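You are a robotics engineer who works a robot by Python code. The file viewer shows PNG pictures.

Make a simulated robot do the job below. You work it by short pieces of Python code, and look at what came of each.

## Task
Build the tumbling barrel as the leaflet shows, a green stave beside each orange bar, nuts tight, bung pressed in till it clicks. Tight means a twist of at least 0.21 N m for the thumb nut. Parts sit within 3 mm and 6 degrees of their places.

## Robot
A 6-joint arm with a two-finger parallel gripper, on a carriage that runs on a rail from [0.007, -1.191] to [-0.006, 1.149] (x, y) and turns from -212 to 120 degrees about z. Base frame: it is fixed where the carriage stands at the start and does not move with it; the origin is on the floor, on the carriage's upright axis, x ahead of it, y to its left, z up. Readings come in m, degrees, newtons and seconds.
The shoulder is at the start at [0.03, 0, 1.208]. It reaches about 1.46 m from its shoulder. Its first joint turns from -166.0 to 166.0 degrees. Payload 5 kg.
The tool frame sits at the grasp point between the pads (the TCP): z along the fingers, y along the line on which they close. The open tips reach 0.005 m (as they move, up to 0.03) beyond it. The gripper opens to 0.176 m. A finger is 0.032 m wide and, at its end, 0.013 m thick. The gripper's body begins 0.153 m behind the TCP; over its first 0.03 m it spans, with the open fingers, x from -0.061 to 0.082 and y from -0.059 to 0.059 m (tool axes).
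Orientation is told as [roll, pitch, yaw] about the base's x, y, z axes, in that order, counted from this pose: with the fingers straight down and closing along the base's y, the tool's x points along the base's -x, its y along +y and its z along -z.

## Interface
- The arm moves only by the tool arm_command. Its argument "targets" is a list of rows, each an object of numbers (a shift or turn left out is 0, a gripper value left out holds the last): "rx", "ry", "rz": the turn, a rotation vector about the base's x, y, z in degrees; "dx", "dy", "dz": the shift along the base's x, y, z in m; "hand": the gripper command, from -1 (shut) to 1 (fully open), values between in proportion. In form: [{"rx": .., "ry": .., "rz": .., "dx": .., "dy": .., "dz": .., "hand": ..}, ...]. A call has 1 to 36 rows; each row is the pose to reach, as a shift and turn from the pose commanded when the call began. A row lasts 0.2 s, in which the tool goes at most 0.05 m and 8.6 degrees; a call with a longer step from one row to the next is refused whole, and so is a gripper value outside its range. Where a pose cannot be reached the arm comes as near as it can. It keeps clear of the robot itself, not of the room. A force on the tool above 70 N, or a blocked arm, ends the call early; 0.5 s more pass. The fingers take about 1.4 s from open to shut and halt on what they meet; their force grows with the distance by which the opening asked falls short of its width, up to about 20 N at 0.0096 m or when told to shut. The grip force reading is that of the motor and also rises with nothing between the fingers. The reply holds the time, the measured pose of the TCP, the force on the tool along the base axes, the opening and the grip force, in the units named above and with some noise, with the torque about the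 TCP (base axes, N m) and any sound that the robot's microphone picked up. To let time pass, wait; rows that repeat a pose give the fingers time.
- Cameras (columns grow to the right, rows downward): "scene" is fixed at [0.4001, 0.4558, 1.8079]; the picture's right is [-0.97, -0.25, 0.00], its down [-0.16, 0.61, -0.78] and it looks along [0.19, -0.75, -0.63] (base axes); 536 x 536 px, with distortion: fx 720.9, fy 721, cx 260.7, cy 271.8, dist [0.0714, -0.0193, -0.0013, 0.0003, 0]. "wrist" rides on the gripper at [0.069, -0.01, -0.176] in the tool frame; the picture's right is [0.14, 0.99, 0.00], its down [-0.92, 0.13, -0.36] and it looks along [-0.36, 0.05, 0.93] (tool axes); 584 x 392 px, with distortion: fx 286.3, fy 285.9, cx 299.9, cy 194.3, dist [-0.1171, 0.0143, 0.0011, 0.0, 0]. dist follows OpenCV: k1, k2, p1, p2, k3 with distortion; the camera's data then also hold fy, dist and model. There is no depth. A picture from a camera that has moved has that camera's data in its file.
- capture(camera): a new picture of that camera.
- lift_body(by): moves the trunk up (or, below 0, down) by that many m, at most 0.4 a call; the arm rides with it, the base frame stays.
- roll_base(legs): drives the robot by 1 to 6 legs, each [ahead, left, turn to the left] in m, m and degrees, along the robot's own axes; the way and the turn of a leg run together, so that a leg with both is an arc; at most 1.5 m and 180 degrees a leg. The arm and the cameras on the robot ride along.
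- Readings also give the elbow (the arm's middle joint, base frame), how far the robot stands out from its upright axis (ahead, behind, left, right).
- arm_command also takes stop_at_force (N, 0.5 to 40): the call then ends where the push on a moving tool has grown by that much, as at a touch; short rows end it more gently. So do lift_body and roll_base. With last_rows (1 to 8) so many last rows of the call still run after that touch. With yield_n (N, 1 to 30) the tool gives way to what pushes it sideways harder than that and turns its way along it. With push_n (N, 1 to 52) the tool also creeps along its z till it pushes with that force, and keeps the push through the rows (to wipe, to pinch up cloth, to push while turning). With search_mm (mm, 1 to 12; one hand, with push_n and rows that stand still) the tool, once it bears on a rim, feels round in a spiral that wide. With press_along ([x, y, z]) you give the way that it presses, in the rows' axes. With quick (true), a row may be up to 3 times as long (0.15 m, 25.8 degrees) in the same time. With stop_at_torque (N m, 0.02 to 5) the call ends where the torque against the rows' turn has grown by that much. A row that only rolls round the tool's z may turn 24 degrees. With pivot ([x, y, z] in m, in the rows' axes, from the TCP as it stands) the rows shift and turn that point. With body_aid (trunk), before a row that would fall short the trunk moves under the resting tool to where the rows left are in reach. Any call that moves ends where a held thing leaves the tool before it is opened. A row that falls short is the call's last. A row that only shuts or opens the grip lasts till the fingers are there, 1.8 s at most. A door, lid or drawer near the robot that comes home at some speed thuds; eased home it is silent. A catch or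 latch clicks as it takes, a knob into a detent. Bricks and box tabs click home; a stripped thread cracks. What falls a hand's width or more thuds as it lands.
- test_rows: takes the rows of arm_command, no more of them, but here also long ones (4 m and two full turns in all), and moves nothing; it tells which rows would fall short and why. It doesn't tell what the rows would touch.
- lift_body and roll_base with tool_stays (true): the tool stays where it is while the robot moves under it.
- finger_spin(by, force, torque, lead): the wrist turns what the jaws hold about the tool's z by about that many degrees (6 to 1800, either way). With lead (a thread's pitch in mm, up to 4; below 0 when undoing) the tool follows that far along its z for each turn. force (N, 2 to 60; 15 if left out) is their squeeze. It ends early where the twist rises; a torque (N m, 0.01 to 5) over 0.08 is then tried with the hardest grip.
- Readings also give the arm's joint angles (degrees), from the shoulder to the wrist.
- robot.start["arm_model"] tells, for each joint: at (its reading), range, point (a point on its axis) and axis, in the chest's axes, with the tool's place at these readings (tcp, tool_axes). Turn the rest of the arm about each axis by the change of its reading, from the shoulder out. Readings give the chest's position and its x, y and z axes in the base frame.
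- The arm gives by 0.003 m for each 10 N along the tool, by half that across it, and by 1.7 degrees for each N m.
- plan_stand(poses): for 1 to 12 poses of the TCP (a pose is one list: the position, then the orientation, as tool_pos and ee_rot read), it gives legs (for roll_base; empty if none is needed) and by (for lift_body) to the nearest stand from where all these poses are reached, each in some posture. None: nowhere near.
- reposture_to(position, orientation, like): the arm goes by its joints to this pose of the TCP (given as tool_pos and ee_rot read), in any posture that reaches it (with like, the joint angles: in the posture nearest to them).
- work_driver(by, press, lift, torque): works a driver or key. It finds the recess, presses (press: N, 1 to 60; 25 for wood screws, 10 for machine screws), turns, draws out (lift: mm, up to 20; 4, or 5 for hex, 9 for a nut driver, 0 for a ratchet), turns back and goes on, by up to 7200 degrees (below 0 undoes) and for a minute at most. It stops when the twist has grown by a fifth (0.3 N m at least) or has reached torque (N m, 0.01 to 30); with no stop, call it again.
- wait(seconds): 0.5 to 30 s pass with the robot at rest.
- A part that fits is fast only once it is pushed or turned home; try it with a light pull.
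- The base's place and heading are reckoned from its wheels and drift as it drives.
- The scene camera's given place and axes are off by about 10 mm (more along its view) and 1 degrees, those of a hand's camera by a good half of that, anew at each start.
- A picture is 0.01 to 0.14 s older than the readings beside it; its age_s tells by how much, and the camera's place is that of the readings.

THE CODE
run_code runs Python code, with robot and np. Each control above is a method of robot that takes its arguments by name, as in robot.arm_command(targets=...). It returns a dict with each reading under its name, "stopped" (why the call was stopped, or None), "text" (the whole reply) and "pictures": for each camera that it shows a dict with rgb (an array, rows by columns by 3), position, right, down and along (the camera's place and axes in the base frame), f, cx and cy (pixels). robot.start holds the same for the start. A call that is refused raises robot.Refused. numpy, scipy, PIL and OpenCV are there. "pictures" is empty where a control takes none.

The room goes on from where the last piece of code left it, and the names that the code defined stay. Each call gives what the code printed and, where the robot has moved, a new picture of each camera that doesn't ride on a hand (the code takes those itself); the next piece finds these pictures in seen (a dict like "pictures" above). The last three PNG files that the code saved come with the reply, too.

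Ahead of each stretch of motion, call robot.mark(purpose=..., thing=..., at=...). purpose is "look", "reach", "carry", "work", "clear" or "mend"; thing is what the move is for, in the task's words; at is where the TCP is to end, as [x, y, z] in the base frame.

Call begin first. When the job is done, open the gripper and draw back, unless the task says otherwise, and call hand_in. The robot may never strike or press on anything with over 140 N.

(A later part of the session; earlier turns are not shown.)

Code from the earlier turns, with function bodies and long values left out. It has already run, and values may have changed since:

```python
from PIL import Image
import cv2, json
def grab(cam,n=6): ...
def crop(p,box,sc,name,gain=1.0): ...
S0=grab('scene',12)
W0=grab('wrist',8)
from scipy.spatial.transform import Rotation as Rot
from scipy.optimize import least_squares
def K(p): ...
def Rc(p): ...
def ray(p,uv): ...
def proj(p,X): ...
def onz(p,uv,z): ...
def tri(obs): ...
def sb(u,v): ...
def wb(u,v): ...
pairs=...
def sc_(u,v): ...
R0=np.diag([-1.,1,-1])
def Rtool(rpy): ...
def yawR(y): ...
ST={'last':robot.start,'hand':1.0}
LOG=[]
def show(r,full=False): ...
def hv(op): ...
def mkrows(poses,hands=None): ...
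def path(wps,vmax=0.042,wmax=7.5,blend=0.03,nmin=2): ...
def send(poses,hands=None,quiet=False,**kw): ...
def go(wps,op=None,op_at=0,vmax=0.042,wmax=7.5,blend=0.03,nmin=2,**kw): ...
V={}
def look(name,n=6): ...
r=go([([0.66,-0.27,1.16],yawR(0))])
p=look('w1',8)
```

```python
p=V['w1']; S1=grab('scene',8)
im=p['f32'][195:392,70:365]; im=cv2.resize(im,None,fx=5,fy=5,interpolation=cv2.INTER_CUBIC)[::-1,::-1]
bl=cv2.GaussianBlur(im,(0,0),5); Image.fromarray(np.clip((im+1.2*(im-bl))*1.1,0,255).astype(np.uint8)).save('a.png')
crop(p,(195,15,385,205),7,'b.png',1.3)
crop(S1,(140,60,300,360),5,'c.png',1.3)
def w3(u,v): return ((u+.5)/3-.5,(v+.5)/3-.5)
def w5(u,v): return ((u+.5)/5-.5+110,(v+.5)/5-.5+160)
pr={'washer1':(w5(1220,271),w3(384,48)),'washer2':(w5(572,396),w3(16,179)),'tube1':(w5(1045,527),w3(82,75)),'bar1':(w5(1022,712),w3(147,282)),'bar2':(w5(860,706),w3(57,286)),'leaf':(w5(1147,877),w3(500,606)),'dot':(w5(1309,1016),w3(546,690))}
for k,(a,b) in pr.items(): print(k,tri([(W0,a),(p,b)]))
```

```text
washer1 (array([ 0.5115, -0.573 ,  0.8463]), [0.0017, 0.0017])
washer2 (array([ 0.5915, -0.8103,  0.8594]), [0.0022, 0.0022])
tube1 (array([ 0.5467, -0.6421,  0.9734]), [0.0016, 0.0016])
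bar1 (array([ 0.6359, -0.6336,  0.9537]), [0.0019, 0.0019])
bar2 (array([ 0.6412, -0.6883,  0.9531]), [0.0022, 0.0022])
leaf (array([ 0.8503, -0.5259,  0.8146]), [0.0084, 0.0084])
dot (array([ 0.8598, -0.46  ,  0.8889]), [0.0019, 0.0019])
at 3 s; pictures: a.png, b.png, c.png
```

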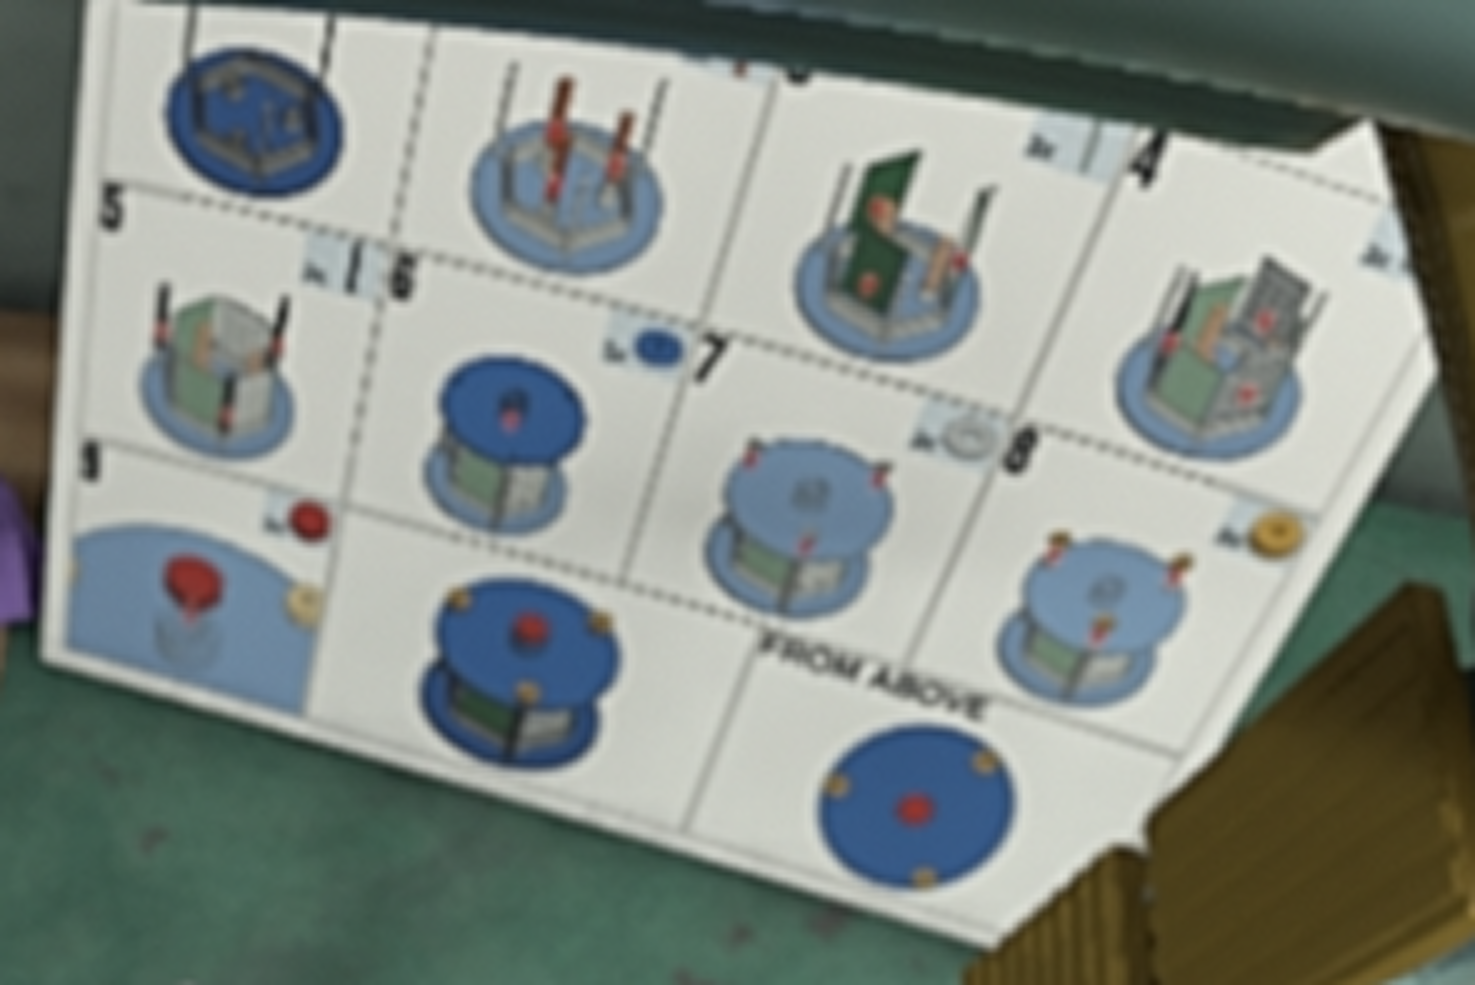

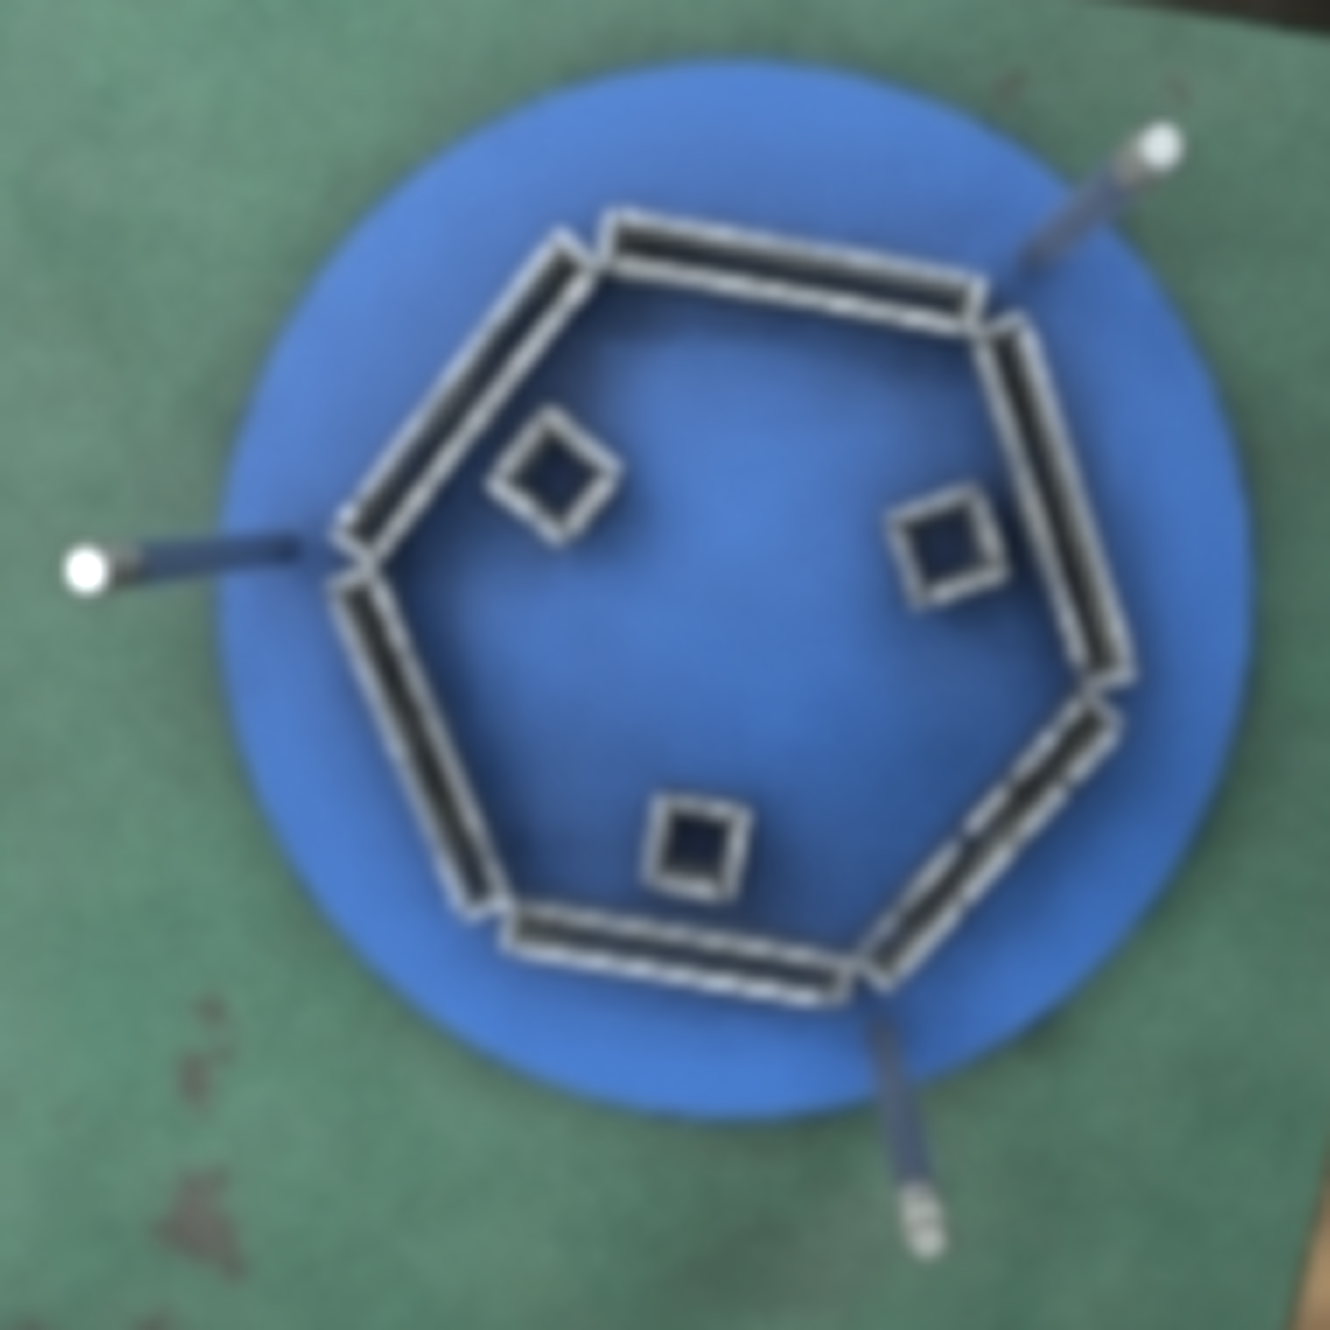

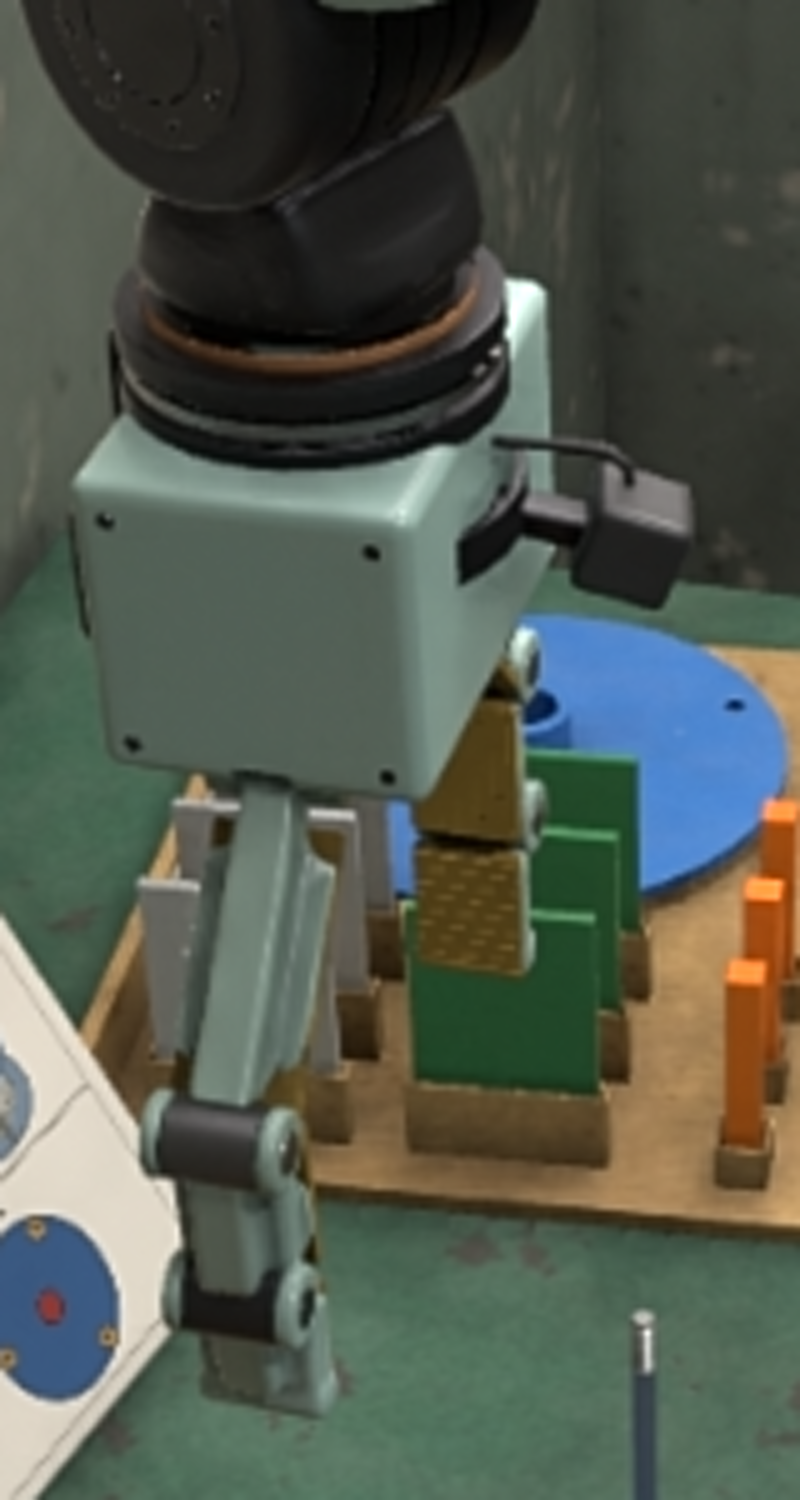

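```python
robot.mark(purpose='reach',thing='first orange bar',at=[0.636,-0.634,0.96])
r=go([([0.64,-0.60,1.09],yawR(5.5)),([0.636,-0.634,1.025],yawR(5.5))],op=0.045)
p=look('w2',8); crop(p,(0,0,584,392),3,'a.png',1.1)
S2=grab('scene',8); crop(S2,(200,60,400,320),5,'b.png',1.3)
```

```text
t 6.3 pos [0.6361, -0.6337, 1.0263] rot [0.1, 0.0, 5.4] F [0.6, -0.8, -0.7] T [0.01, 0.0, -0.03] open 0.0453 ff 0.0 J [46.3, 45.2, 0.0, 85.8, 0.2, 49.0, -51.9] stop None
    {"joints allow a turn about the tool's z of": [220.0, -120.0]}
    err mm [0.1 0.3 1.3]
at 6 s; pictures: scene, a.png, b.png
```

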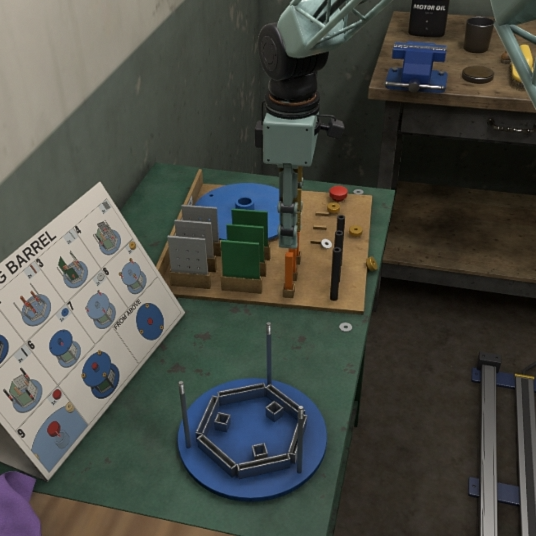

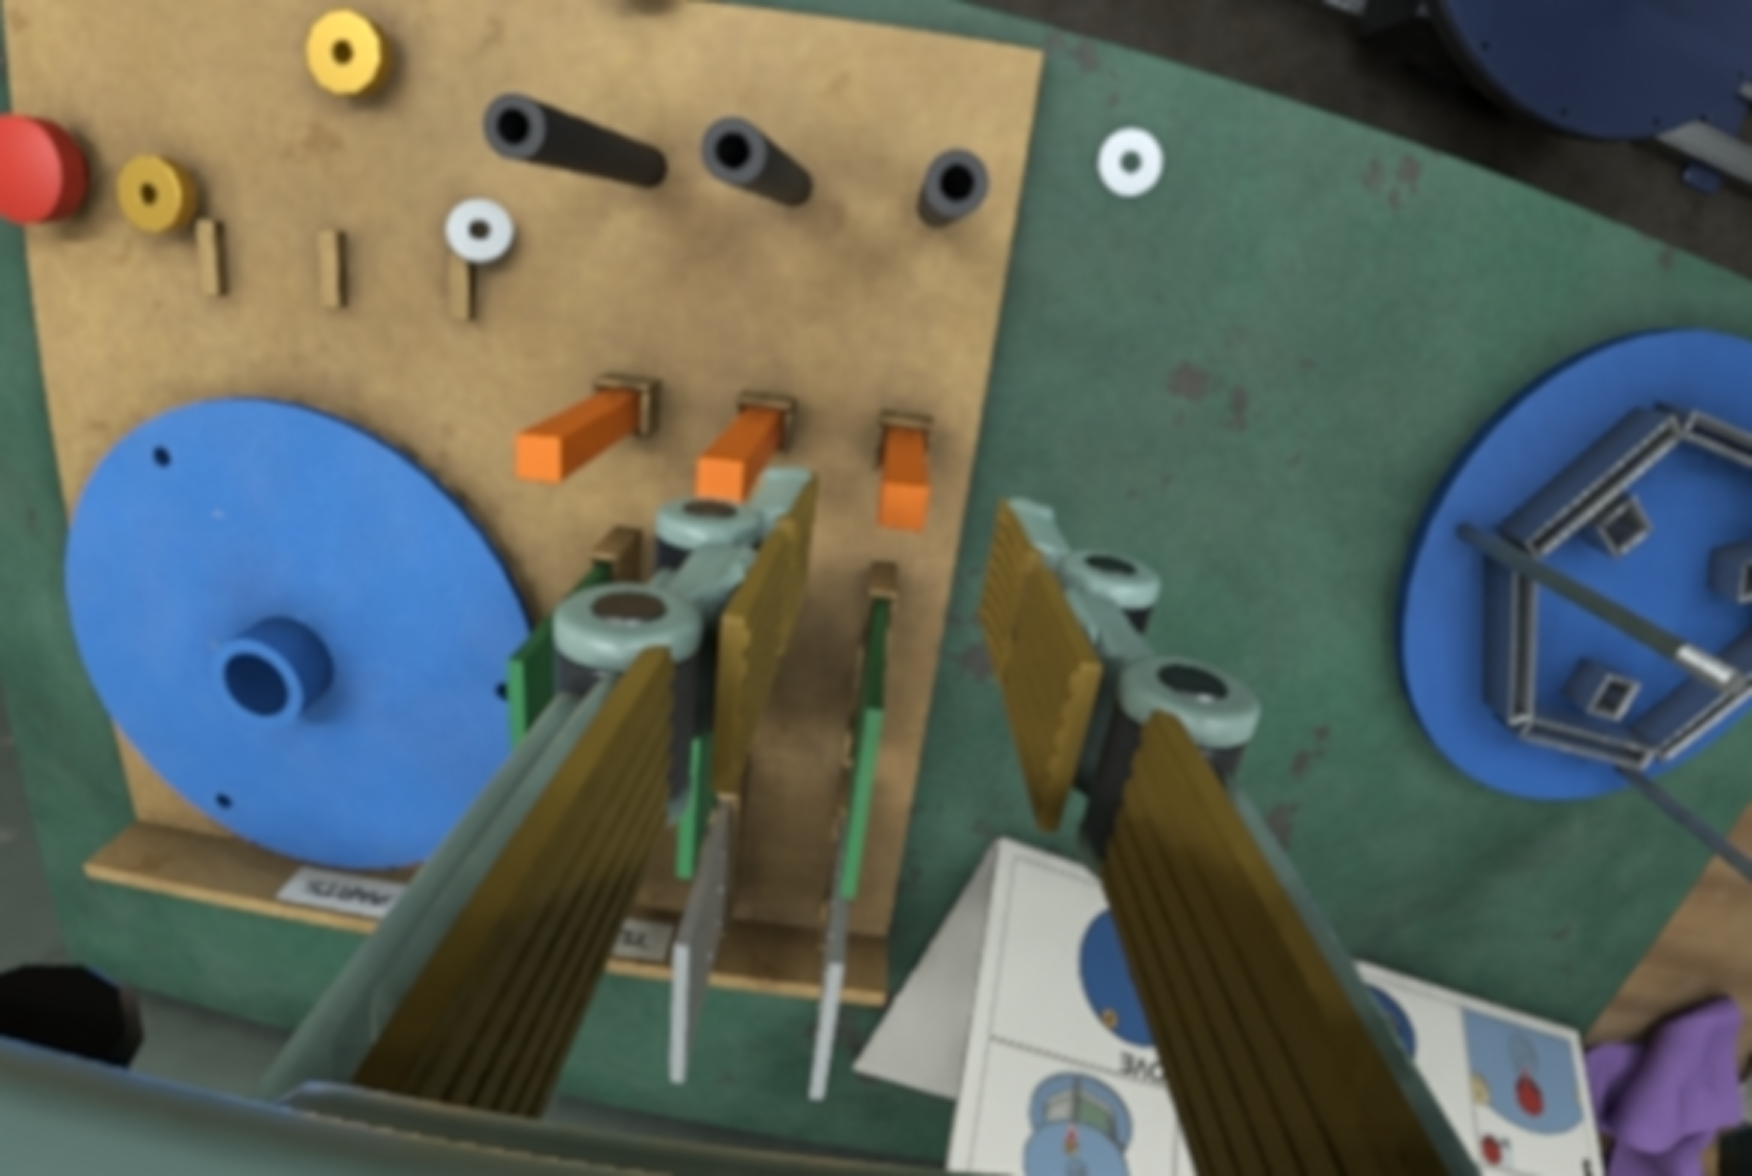

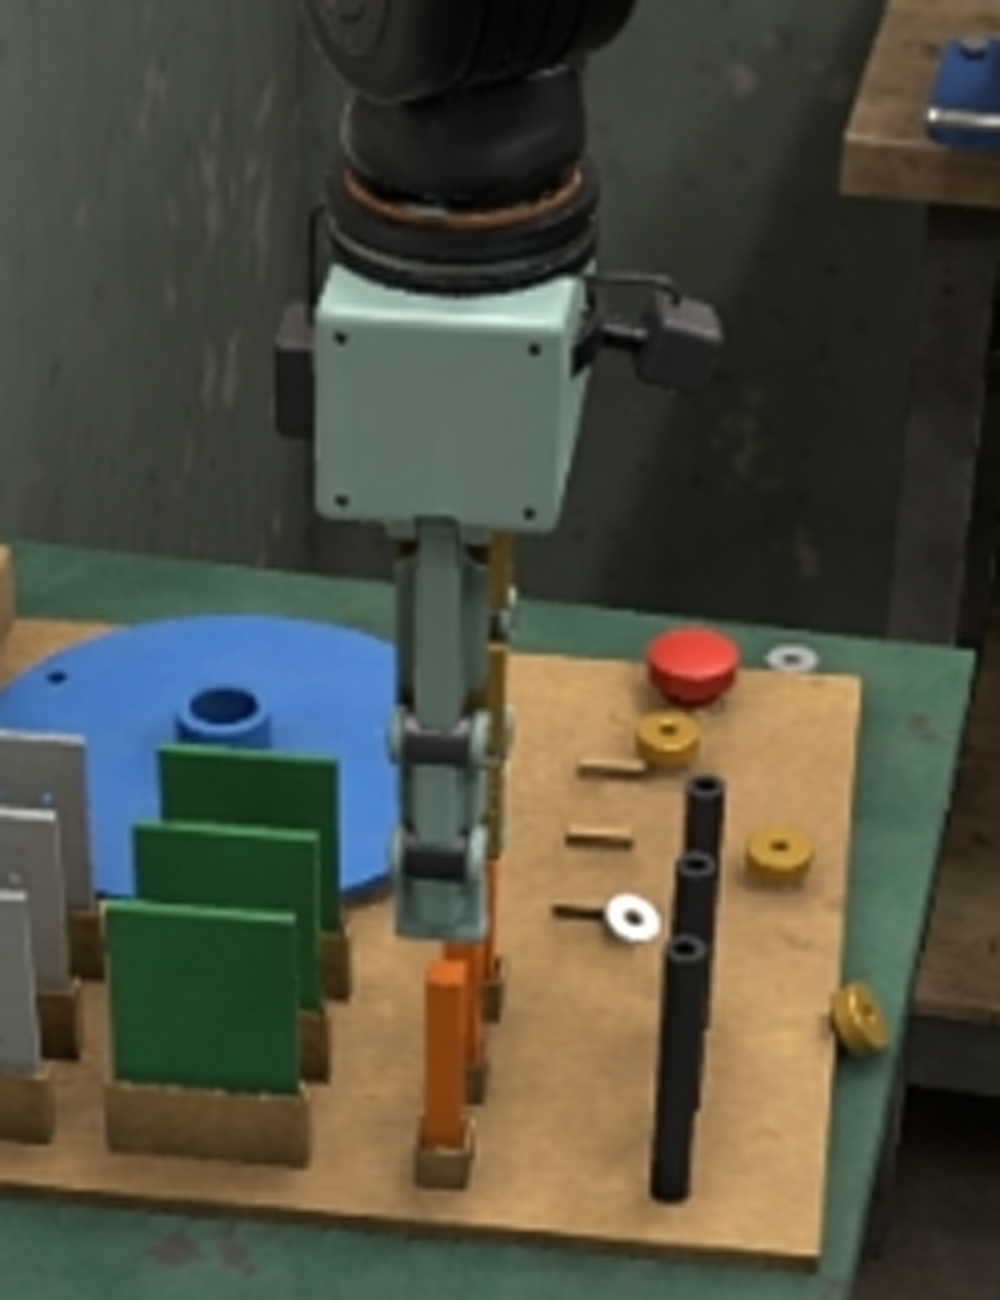

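```python
from scipy.ndimage import map_coordinates, gaussian_filter
def samp(im,uv):
    uv=np.asarray(uv); 
    if im.ndim==2: return map_coordinates(im,[uv[...,1],uv[...,0]],order=3,mode='nearest')
    return np.stack([map_coordinates(im[...,c],[uv[...,1],uv[...,0]],order=3,mode='nearest') for c in range(3)],-1)
def blob(p,uv,r,sign=-1,ch=None):
    im=p['f32']; g=im.mean(2) if ch is None else im@np.array(ch,float)
    c=np.array(uv,float); x0,y0=int(c[0])-20,int(c[1])-20; x0=max(x0,0);y0=max(y0,0); sub=g[y0:y0+42,x0:x0+42]
    t=np.linspace(-r,r,25); U,W_=np.meshgrid(t,t); m=U**2+W_**2<=r*r
    for it in range(8):
        v=samp(sub,np.stack([c[0]+U-x0,c[1]+W_-y0],-1))*sign
        thr=(v[m].max()+np.median(v[m&(U**2+W_**2>0.7*r*r)]))/2
        w=np.clip(v-thr,0,None)*m
        c=c+np.array([(w*U).sum(),(w*W_).sum()])/w.sum()
    return c
def patches(items,name,half=12,sc=10,cols=8,gain=1.2):
    tiles=[]
    for lab,p,uv in items:
        t=(np.arange(2*half*sc)+.5)/sc-half
        U,W_=np.meshgrid(uv[0]+t,uv[1]+t)
        im=cv2.remap(p['f32'].astype(np.float32),U.astype(np.float32),W_.astype(np.float32),cv2.INTER_CUBIC)
        im=np.ascontiguousarray(np.clip(im*gain,0,255).astype(np.uint8)); c=half*sc
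        cv2.drawMarker(im,(c,c),(255,0,255),cv2.MARKER_CROSS,14,1); cv2.putText(im,lab,(3,14),0,0.5,(255,255,0),1); tiles.append(im)
    while len(tiles)%cols: tiles.append(np.zeros_like(tiles[0]))
    Image.fromarray(np.vstack([np.hstack(tiles[i:i+cols]) for i in range(0,len(tiles),cols)])).save(name)
V['S0']=S0;V['S1']=S1;V['S2']=S2
def w7(u,v): return ((u+.5)/7-.5+195,(v+.5)/7-.5+15)
OB=[]
def add(name,view,uv,r=None,sign=-1,ch=None,sg=0.3):
    if r: uv=blob(V[view],uv,r,sign,ch)
    OB[:]=[o for o in OB if not(o[0]==name and o[1]==view)]
    OB.append((name,view,np.array(uv,float),sg))
add('wash1','w0',w5(1220,271),3.5);add('wash1','w1',w3(384,48),4);add('wash1','w2',w3(1130,161),6);add('wash1','S0',sb(1174,1031),3)
add('wash2','w0',w5(572,396),3.5);add('wash2','w1',w3(16,179),3.5);add('wash2','w2',w3(480,230),6);add('wash2','S0',sb(1059,531),3)
add('nutA','w0',w5(420,257),4);add('nutA','w2',w3(343,51),6);add('nutA','S0',sb(1236,445),2.5)
add('nutB','w0',w5(214,376),4);add('nutB','w2',w3(148,193),6);add('nutB','S0',sb(1101,306),2.5)
add('tube1','w0',w5(1045,527),3.5);add('tube1','w1',w3(82,75),4);add('tube1','w2',w3(956,182),8);add('tube1','S0',sb(1123,568),2.7)
add('tube2','w0',w5(862,521),3.5);add('tube2','w2',w3(733,150),8);add('tube2','S0',sb(1134,467),2.7)
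add('tube3','w0',w5(679,512),3.5);add('tube3','w2',w3(514,126),8);add('tube3','S0',sb(1146,375),2.7)
add('bar1','w0',w5(1022,712),7,1,(1,.5,0));add('bar1','w1',w3(147,282),8,1,(1,.5,0));add('bar1','w2',w3(904,505),12,1,(1,.5,-.5));add('bar1','S0',sb(836,594),5,1,(1,.5,0))
add('bar2','w0',w5(860,706),7,1,(1,.5,0));add('bar2','w1',w3(57,286),8,1,(1,.5,0));add('bar2','S0',sb(856,496),5,1,(1,.5,0))
add('bar3','w0',w5(699,697),7,1,(1,.5,0));add('bar3','w2',w3(538,457),12,1,(1,.5,-.5));add('bar3','S0',sb(878,403),5,1,(1,.5,0))
add('hole1','w0',w5(239,604),4);add('hole1','w2',w3(162,456),6);add('hole1','S0',sb(822,276),4)
add('hole2','w0',w5(304,910),4);add('hole2','w2',w3(224,801),5);add('hole2','S0',sb(367,243),4)
add('dot','w0',w5(1309,1016),6,1,(1,0,-1));add('dot','w1',w3(546,690),6,1,(1,0,-1));add('dot','w2',w3(1529,1097),10,1,(1,0,-1));add('dot','S0',(150,321.3),6,1,(1,0,-1))
add('rod3','w1',w7(86,569),5,1);add('rod3','S0',sc_(726,96),sg=.5)
add('rod2','w1',w7(1161,146),5,1);add('rod2','S0',sc_(952,683),sg=.5)
add('rod1','w1',w7(926,1238),sg=.6);add('rod1','S0',sc_(112,508),sg=.5)
add('sock1','w1',w7(697,847));add('sock1','S0',sc_(402,758),sg=.5);add('sock1','w2',w3(1614,697),sg=.6)
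add('sock2','w1',w7(555,475));add('sock2','S0',sc_(766,683),sg=.5);add('sock2','w2',w3(1623,524),sg=.6)
add('sock3','w1',w7(947,545));add('sock3','S0',sc_(664,978),sg=.5)
add('corner','w0',w5(1122,198),sg=.7);add('corner','w2',w3(1043,51),sg=.7);add('corner','S0',sb(1283,936),sg=.7)
patches([(n+' '+v,V[v],uv) for n,v,uv,_ in OB],'a.png',half=12,sc=7,cols=10)
crop(V['w2'],(230,140,400,260),9,'b.png',1.3)
```

```text
at 6 s; pictures: a.png, b.png
```

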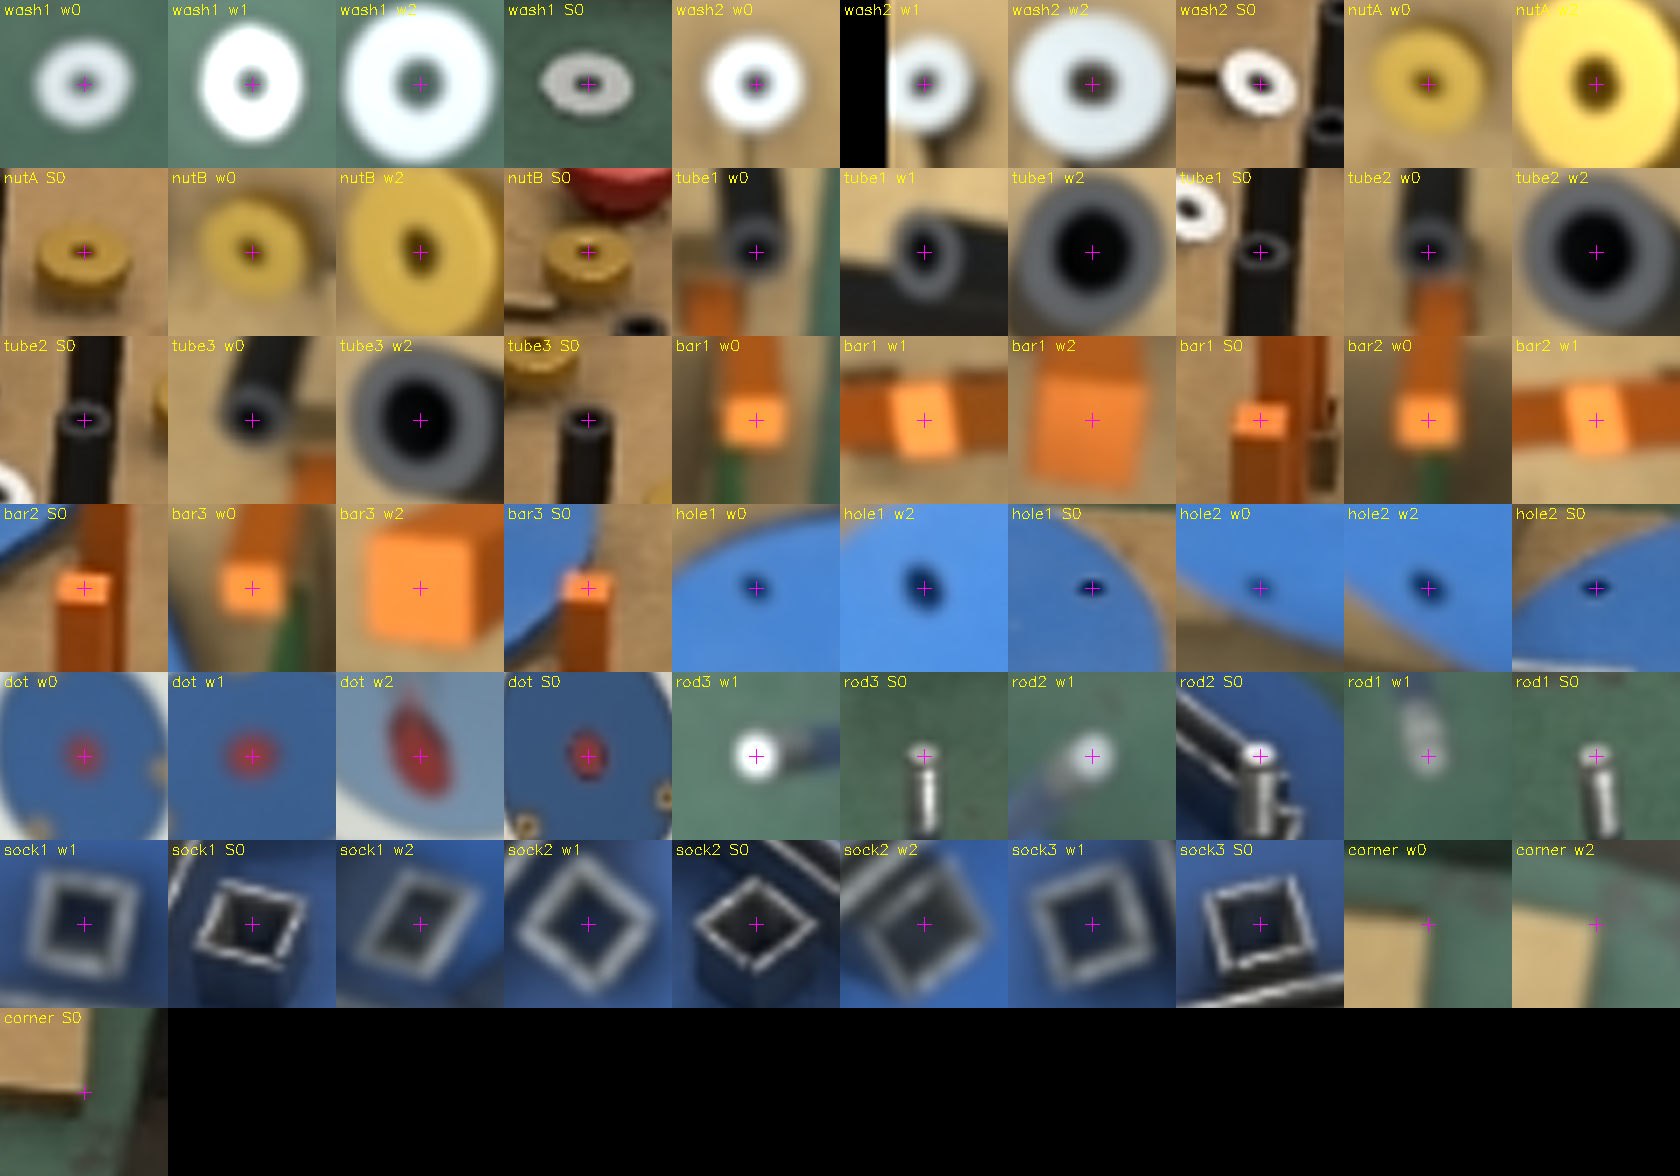

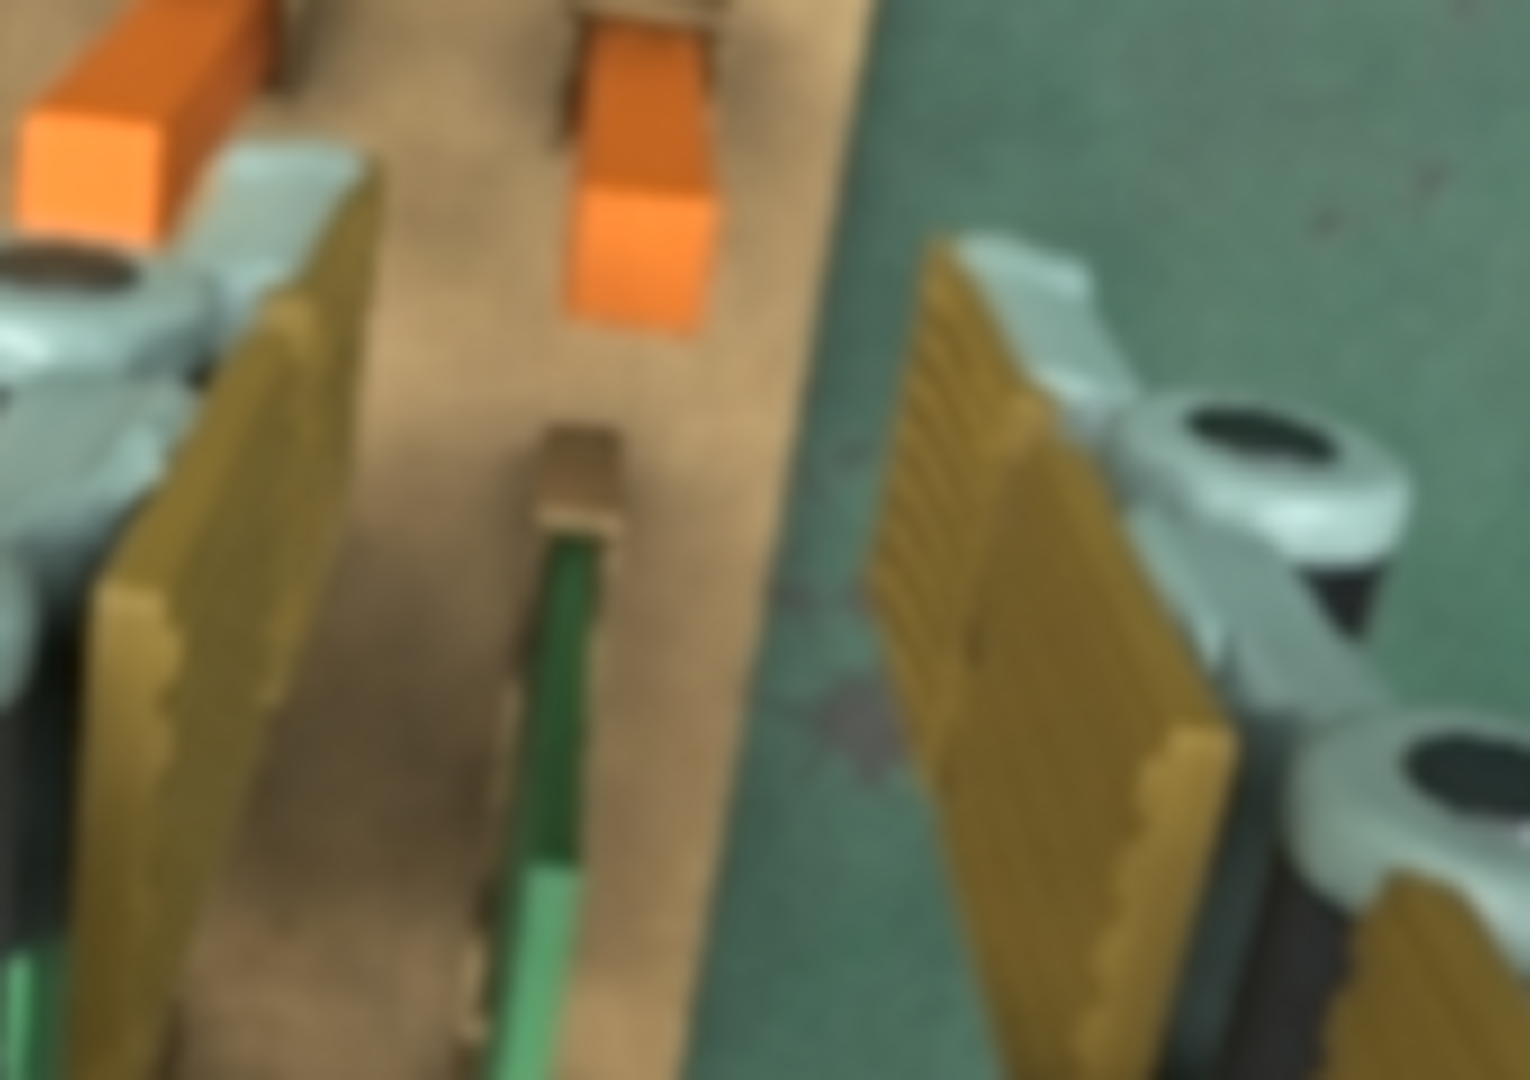

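```python
OB[:]=[o for o in OB if not(o[0]=='dot' and o[1]=='w2')]
add('corner','S0',np.array(sb(1283,936))+[-0.3,0.1],sg=.7)
def cz(u,v,x0,y0,s): return np.array([(u+.5)/s-.5+x0,(v+.5)/s-.5+y0])
for a,b in (('S0','w0'),('S1','w1'),('S2','w2')): V[a]['twin']=b
# tool-fixed observations: (kind, view, uv, sx, sy)
TIPS=[('w2',cz(385,160,230,140,9),1,-1),('w2',cz(352,495,230,140,9),-1,-1),('w2',cz(927,238,230,140,9),1,1),('w2',cz(868,575,230,140,9),-1,1),
('w1',w3(517,462),1,-1),('w1',w3(517,596),-1,-1),('w1',w3(1288,575),1,1),('w1',w3(1252,692),-1,1)]
SCR=[]
for v,pts,f in (('S0',[(1351,129),(1484,138),(1333,246),(1462,255)],lambda u,v:cz(u,v,0,0,3)),('S1',[(105,520),(372,552),(132,744),(388,777)],lambda u,v:cz(u,v,140,60,5)),('S2',[(341,338),(534,349),(342,500),(529,513)],lambda u,v:cz(u,v,200,60,5))):
    for (u,w_),sx,lv in zip(pts,(-1,1,-1,1),(0,0,1,1)): SCR.append((v,blob(V[v],f(u,w_),2.5),sx,lv))
# nominal hand-eye
pw=V['w2']; HE_t=pw['tR'].T@(np.array(pw['position'])-pw['tp']); HE_R=pw['tR'].T@Rc(pw); print(HE_t,HE_R)
for v in ('w0','w1'): q=V[v]; print(q['tR'].T@(np.array(q['position'])-q['tp']), Rot.from_matrix(HE_R.T@q['tR'].T@Rc(q)).as_rotvec(degrees=True))
def toolpose(q):
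    R=Rc(q)@HE_R.T; return np.array(q['position'])-R@HE_t,R
def mkcam(q,pos,R):
    c={k:q[k] for k in ('f','fy','cx','cy','dist')}; c['f32']=q['f32']; c['position']=pos; c['right'],c['down'],c['along']=R.T; return c
def rv(x): return Rot.from_rotvec(x).as_matrix()
CAL=dict(he=np.zeros(6),sc=np.zeros(6),dv={})
def tpose(v,C=None):
    C=C or CAL; tp,tR=toolpose(V[v]); d=C['dv'].get(v,np.zeros(6)); return tp+d[:3],rv(d[3:])@tR
def cam(v,C=None):
    C=C or CAL; q=V[v]
    if v[0]=='S': return mkcam(q,np.array(q['position'])+C['sc'][:3],rv(C['sc'][3:])@Rc(q))
    tp,tR=tpose(v,C); return mkcam(q,tp+tR@(HE_t+C['he'][:3]),tR@rv(C['he'][3:])@HE_R)
def camtool(v,C=None):
    C=C or CAL; return mkcam(V[v],HE_t+C['he'][:3],rv(C['he'][3:])@HE_R)
PT={}
def BA(verbose=True,sp=0.0004,sr=0.0012):
    names=sorted({o[0] for o in OB if sum(x[0]==o[0] for x in OB)>1}); views=sorted({o[1] for o in OB if o[1][0]!='S'})
    ops=sorted({round(V[t[0]]['op'],3) for t in TIPS})
    X0=[tri([(cam(o[1]),o[2]) for o in OB if o[0]==n])[0] for n in names]
    x0=np.r_[CAL['he'],CAL['sc'],0.035,0.059,-0.22,-0.16,0.015,np.full(len(ops),0.02),np.zeros(6*len(views)),np.ravel(X0)]
    def unpack(x):
        k=17+len(ops); C=dict(he=x[:6],sc=x[6:12],dv={v:x[k+6*i:k+6*i+6] for i,v in enumerate(views)})
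        return C,x[12:17],dict(zip(ops,x[17:k])),dict(zip(names,x[k+6*len(views):].reshape(-1,3)))
    byv={}
    for o in OB:
        if o[0] in names: byv.setdefault(o[1],[]).append(o)
    def res(x,det=False):
        C,g,tz,P=unpack(x); out=[];lab=[]
        for v,os_ in byv.items():
            e=proj(cam(v,C),[P[o[0]] for o in os_])-np.array([o[2] for o in os_]); out.append((e/np.array([o[3] for o in os_])[:,None]).ravel()); lab+=[(o[0],v,ee) for o,ee in zip(os_,e)]
        for v,uv,sx,sy in TIPS:
            op=V[v]['op']; e=proj(camtool(v,C),[sx*g[4],sy*op/2,tz[round(op,3)]])[0]-uv; out.append(e/0.7); lab.append(('tip',v,e))
        for v,uv,sx,lv in SCR:
            tp,tR=tpose(V[v]['twin'],C); e=proj(cam(v,C),tp+tR@[sx*g[0],g[1],g[2+lv]])[0]-uv; out.append(e/0.3); lab.append(('scr',v,e))
        out+= [C['he'][:3]/0.004,C['he'][3:]/0.008,C['sc'][:3]/0.01,C['sc'][3:]/0.015,[(g[1]-0.059)/0.003,(tz[0.176]-0.005)/0.001]]
        for v in views: out+=[C['dv'][v][:3]/sp,C['dv'][v][3:]/sr]
        return lab if det else np.concatenate(out)
    s=least_squares(res,x0,loss='soft_l1',f_scale=2,x_scale=0.001)
    C,g,tz,P=unpack(s.x); CAL.update(C); PT.update(P)
    sd=np.sqrt(np.diag(np.linalg.inv(s.jac.T@s.jac)))
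    if verbose:
        print('cost',s.cost,len(s.fun)-len(s.x)); print('he mm',C['he'][:3]*1e3,'+-',sd[:3]*1e3,'deg',np.degrees(C['he'][3:]),'+-',np.degrees(sd[3:6])); print('sc',C['sc'][:3]*1e3,np.degrees(C['sc'][3:])); print('g',g,'tz',tz)
        for v in views: print(v,C['dv'][v][:3]*1e3,np.degrees(C['dv'][v][3:]))
        print([(a,b,e.round(1).tolist()) for a,b,e in res(s.x,True) if np.abs(e).max()>0.7])
    return P
P=BA()
for k,v in P.items(): print(k,v)
```

```text
[ 0.0684 -0.01   -0.1752] [[ 0.1387 -0.9213 -0.3632]
 [ 0.9903  0.1288  0.0515]
 [-0.0007 -0.3669  0.9303]]
[ 0.0691 -0.011  -0.1757] [ 0.2457 -0.0399  0.0585]
[ 0.0686 -0.0103 -0.176 ] [0.3211 0.0683 0.1811]
cost 21.57377432964149 95
he mm [ 1.8375 -0.2846 -0.2345] +- [0.4406 0.4555 1.1068] deg [ 0.1012 -0.0211 -0.4185] +- [0.1039 0.1153 0.0775]
sc [ -1.4907 -14.159  -20.6665] [-0.264  -0.9463  0.1251]
g [ 0.0311  0.0571 -0.2209 -0.1617  0.0155] tz {0.045: np.float64(0.032599328839556255), 0.176: np.float64(0.004835866024894365)}
w0 [ 0.3643 -0.0331  0.1089] [-0.0091 -0.0029 -0.0267]
w1 [0.2019 0.3271 0.0965] [-0.0293 -0.0326  0.0492]
w2 [-0.6956 -0.2646 -0.1855] [ 0.0525 -0.0062 -0.0065]
[('tip', 'w2', [0.8, -0.1]), ('tip', 'w2', [-0.0, 0.8]), ('tip', 'w1', [-0.1, -0.9])]
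bar1 [ 0.6356 -0.6327  0.9545]
bar2 [ 0.6418 -0.6879  0.9538]
bar3 [ 0.6474 -0.7431  0.9535]
corner [ 0.4842 -0.6176  0.8546]
dot [ 0.8586 -0.4577  0.8892]
hole1 [ 0.7128 -0.9461  0.8667]
hole2 [ 0.8928 -0.9284  0.867 ]
nutA [ 0.5389 -0.8679  0.8681]
nutB [ 0.603  -0.9491  0.8676]
rod1 [ 0.7075 -0.23    1.0025]
rod2 [ 0.5267 -0.2256  1.0028]
rod3 [ 0.6138 -0.3847  1.0015]
sock1 [ 0.6655 -0.28    0.8778]
sock2 [ 0.5892 -0.3222  0.8767]
sock3 [ 0.5913 -0.2353  0.8764]
tube1 [ 0.5471 -0.6417  0.9747]
tube2 [ 0.5524 -0.6967  0.9744]
tube3 [ 0.5578 -0.7517  0.9744]
wash1 [ 0.5115 -0.5734  0.8469]
wash2 [ 0.5932 -0.811   0.86  ]
at 6 s; pictures: none, as the robot has not moved
```

```python
for i in range(5):
    q=robot.capture(camera='wrist')['pictures']['wrist']; print(q['position'],q['along'],q['right'],q['age_s'])
print(V['w2']['position'],V['w2']['along'])
c2=cam('w2'); c0=cam('w0'); cs=cam('S0'); c1=cam('w1')
# stave top corners
print('g1 near',tri([(c2,cz(553,868,230,140,9)),(cs,sb(654,528))]))
print('g1 far',tri([(c2,w3(847,897)),(cs,sb(427,514))]))
print('grey1 near',tri([(c2,w3(836,963)),(cs,sb(331,504))]))
print('grey1 far',tri([(c2,w3(817,1098)),(cs,sb(108,487))]))
print('bar corners',onz(c2,[cz(577,186,230,140,9),cz(720,196,230,140,9),cz(698,337,230,140,9),cz(562,318,230,140,9)],0.954))
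print('collar',tri([(c2,w3(258,683)),(cs,sb(568,277)),(c0,w5(367,820))]))
print('tube foot',onz(cs,[sb(1103,862)],0.8545))
print('rod feet',onz(cs,[sc_(165,958),sc_(940,1132)],0.855))
for v in V:
    if v[0]=='w': tp,tR=tpose(v); print(v,tp,V[v]['tp'],Rot.from_matrix(tR@R0).as_euler('xyz',degrees=True))
```

```text
[ 0.569  -0.6504  1.2015] [ 0.3566  0.0871 -0.9302] [-0.2313  0.9729  0.0024] 0.091
[ 0.569  -0.6504  1.2015] [ 0.3566  0.0871 -0.9302] [-0.2313  0.9729  0.0024] 0.091
[ 0.569  -0.6504  1.2015] [ 0.3566  0.0871 -0.9302] [-0.2313  0.9729  0.0024] 0.091
[ 0.569  -0.6504  1.2015] [ 0.3566  0.0871 -0.9302] [-0.2313  0.9729  0.0024] 0.091
[ 0.569  -0.6504  1.2015] [ 0.3566  0.0871 -0.9302] [-0.2313  0.9729  0.0024] 0.091
[ 0.569  -0.6504  1.2015] [ 0.3566  0.0871 -0.9302]
g1 near (array([ 0.6945, -0.6278,  0.9751]), [0.0001, 0.0001])
g1 far (array([ 0.7679, -0.6199,  0.9742]), [0.0006, 0.0006])
grey1 near (array([ 0.799 , -0.6173,  0.9744]), [0.0003, 0.0003])
grey1 far (array([ 0.8721, -0.6096,  0.9747]), [0.0006, 0.0006])
bar corners [[ 0.631  -0.6408  0.954 ]
 [ 0.6286 -0.6268  0.954 ]
 [ 0.6434 -0.6253  0.954 ]
 [ 0.6447 -0.6391  0.954 ]]
collar (array([ 0.7973, -0.8846,  0.8921]), [0.0005, 0.0002, 0.0003])
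tube foot [[ 0.5467 -0.6408  0.8545]]
rod feet [[ 0.7073 -0.2294  0.855 ]
 [ 0.5268 -0.2261  0.855 ]]
w0 [ 0.368  -0.6964  1.1584] [ 0.3691 -0.6952  1.1581] [-0.0589  0.2383  0.0042]
w1 [ 0.658  -0.2702  1.1601] [ 0.6591 -0.2703  1.1596] [-0.346   0.5026  0.0036]
w2 [ 0.6354 -0.634   1.0261] [ 0.6361 -0.6337  1.0263] [ 0.1517 -0.0111  5.3935]
at 6 s; pictures: none, as the robot has not moved
```

```python
HE_R=R0.T@Rc(W0); HE_t=np.array([0.0687,-0.0104,-0.1757])
P=BA()
print({k:P[k] for k in ('bar1','sock1','wash1')})
robot.mark(purpose='reach',thing='first orange bar',at=[0.6364,-0.633,0.959])
r=go([([0.6364,-0.633,0.959],yawR(5.6))],op=0.032,vmax=0.025)
p=look('w3'); crop(p,(200,110,420,290),7,'a.png',1.2)
```

```text
cost 20.155194211282986 95
he mm [ 1.133   0.3382 -0.0757] +- [0.435  0.4578 1.1036] deg [ 0.1239 -0.1103 -0.4112] +- [0.1043 0.1128 0.0766]
sc [ -2.3298 -13.2151 -21.4892] [-0.2891 -1.075   0.129 ]
g [ 0.0312  0.0573 -0.2209 -0.1617  0.0155] tz {0.045: np.float64(0.03295830724485511), 0.176: np.float64(0.004825679584380468)}
w0 [ 0.284   0.0576 -0.0918] [-0.0161  0.0042 -0.0239]
w1 [0.1639 0.3128 0.141 ] [-0.0231 -0.0198  0.0523]
w2 [-0.5009 -0.3638 -0.0243] [ 0.0438  0.0106 -0.0043]
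[('tip', 'w2', [0.8, -0.1]), ('tip', 'w2', [0.0, 0.8]), ('tip', 'w1', [-0.0, -0.9])]
{'bar1': array([ 0.6368, -0.6322,  0.9546]), 'sock1': array([ 0.6668, -0.2796,  0.8778]), 'wash1': array([ 0.5128, -0.5729,  0.8468])}
t 7.8 pos [0.6361, -0.6336, 0.9585] rot [0.1, 0.0, 5.4] F [0.0, -0.4, -0.3] T [0.01, -0.04, 0.03] open 0.032 ff 0.1 J [46.3, 48.9, 0.0, 87.4, 0.2, 43.7, -51.8] stop None
    {"joints allow a turn about the tool's z of": [220.0, -120.0]}
    err mm [-0.3 -0.6 -0.5]
at 8 s; pictures: scene, a.png
```

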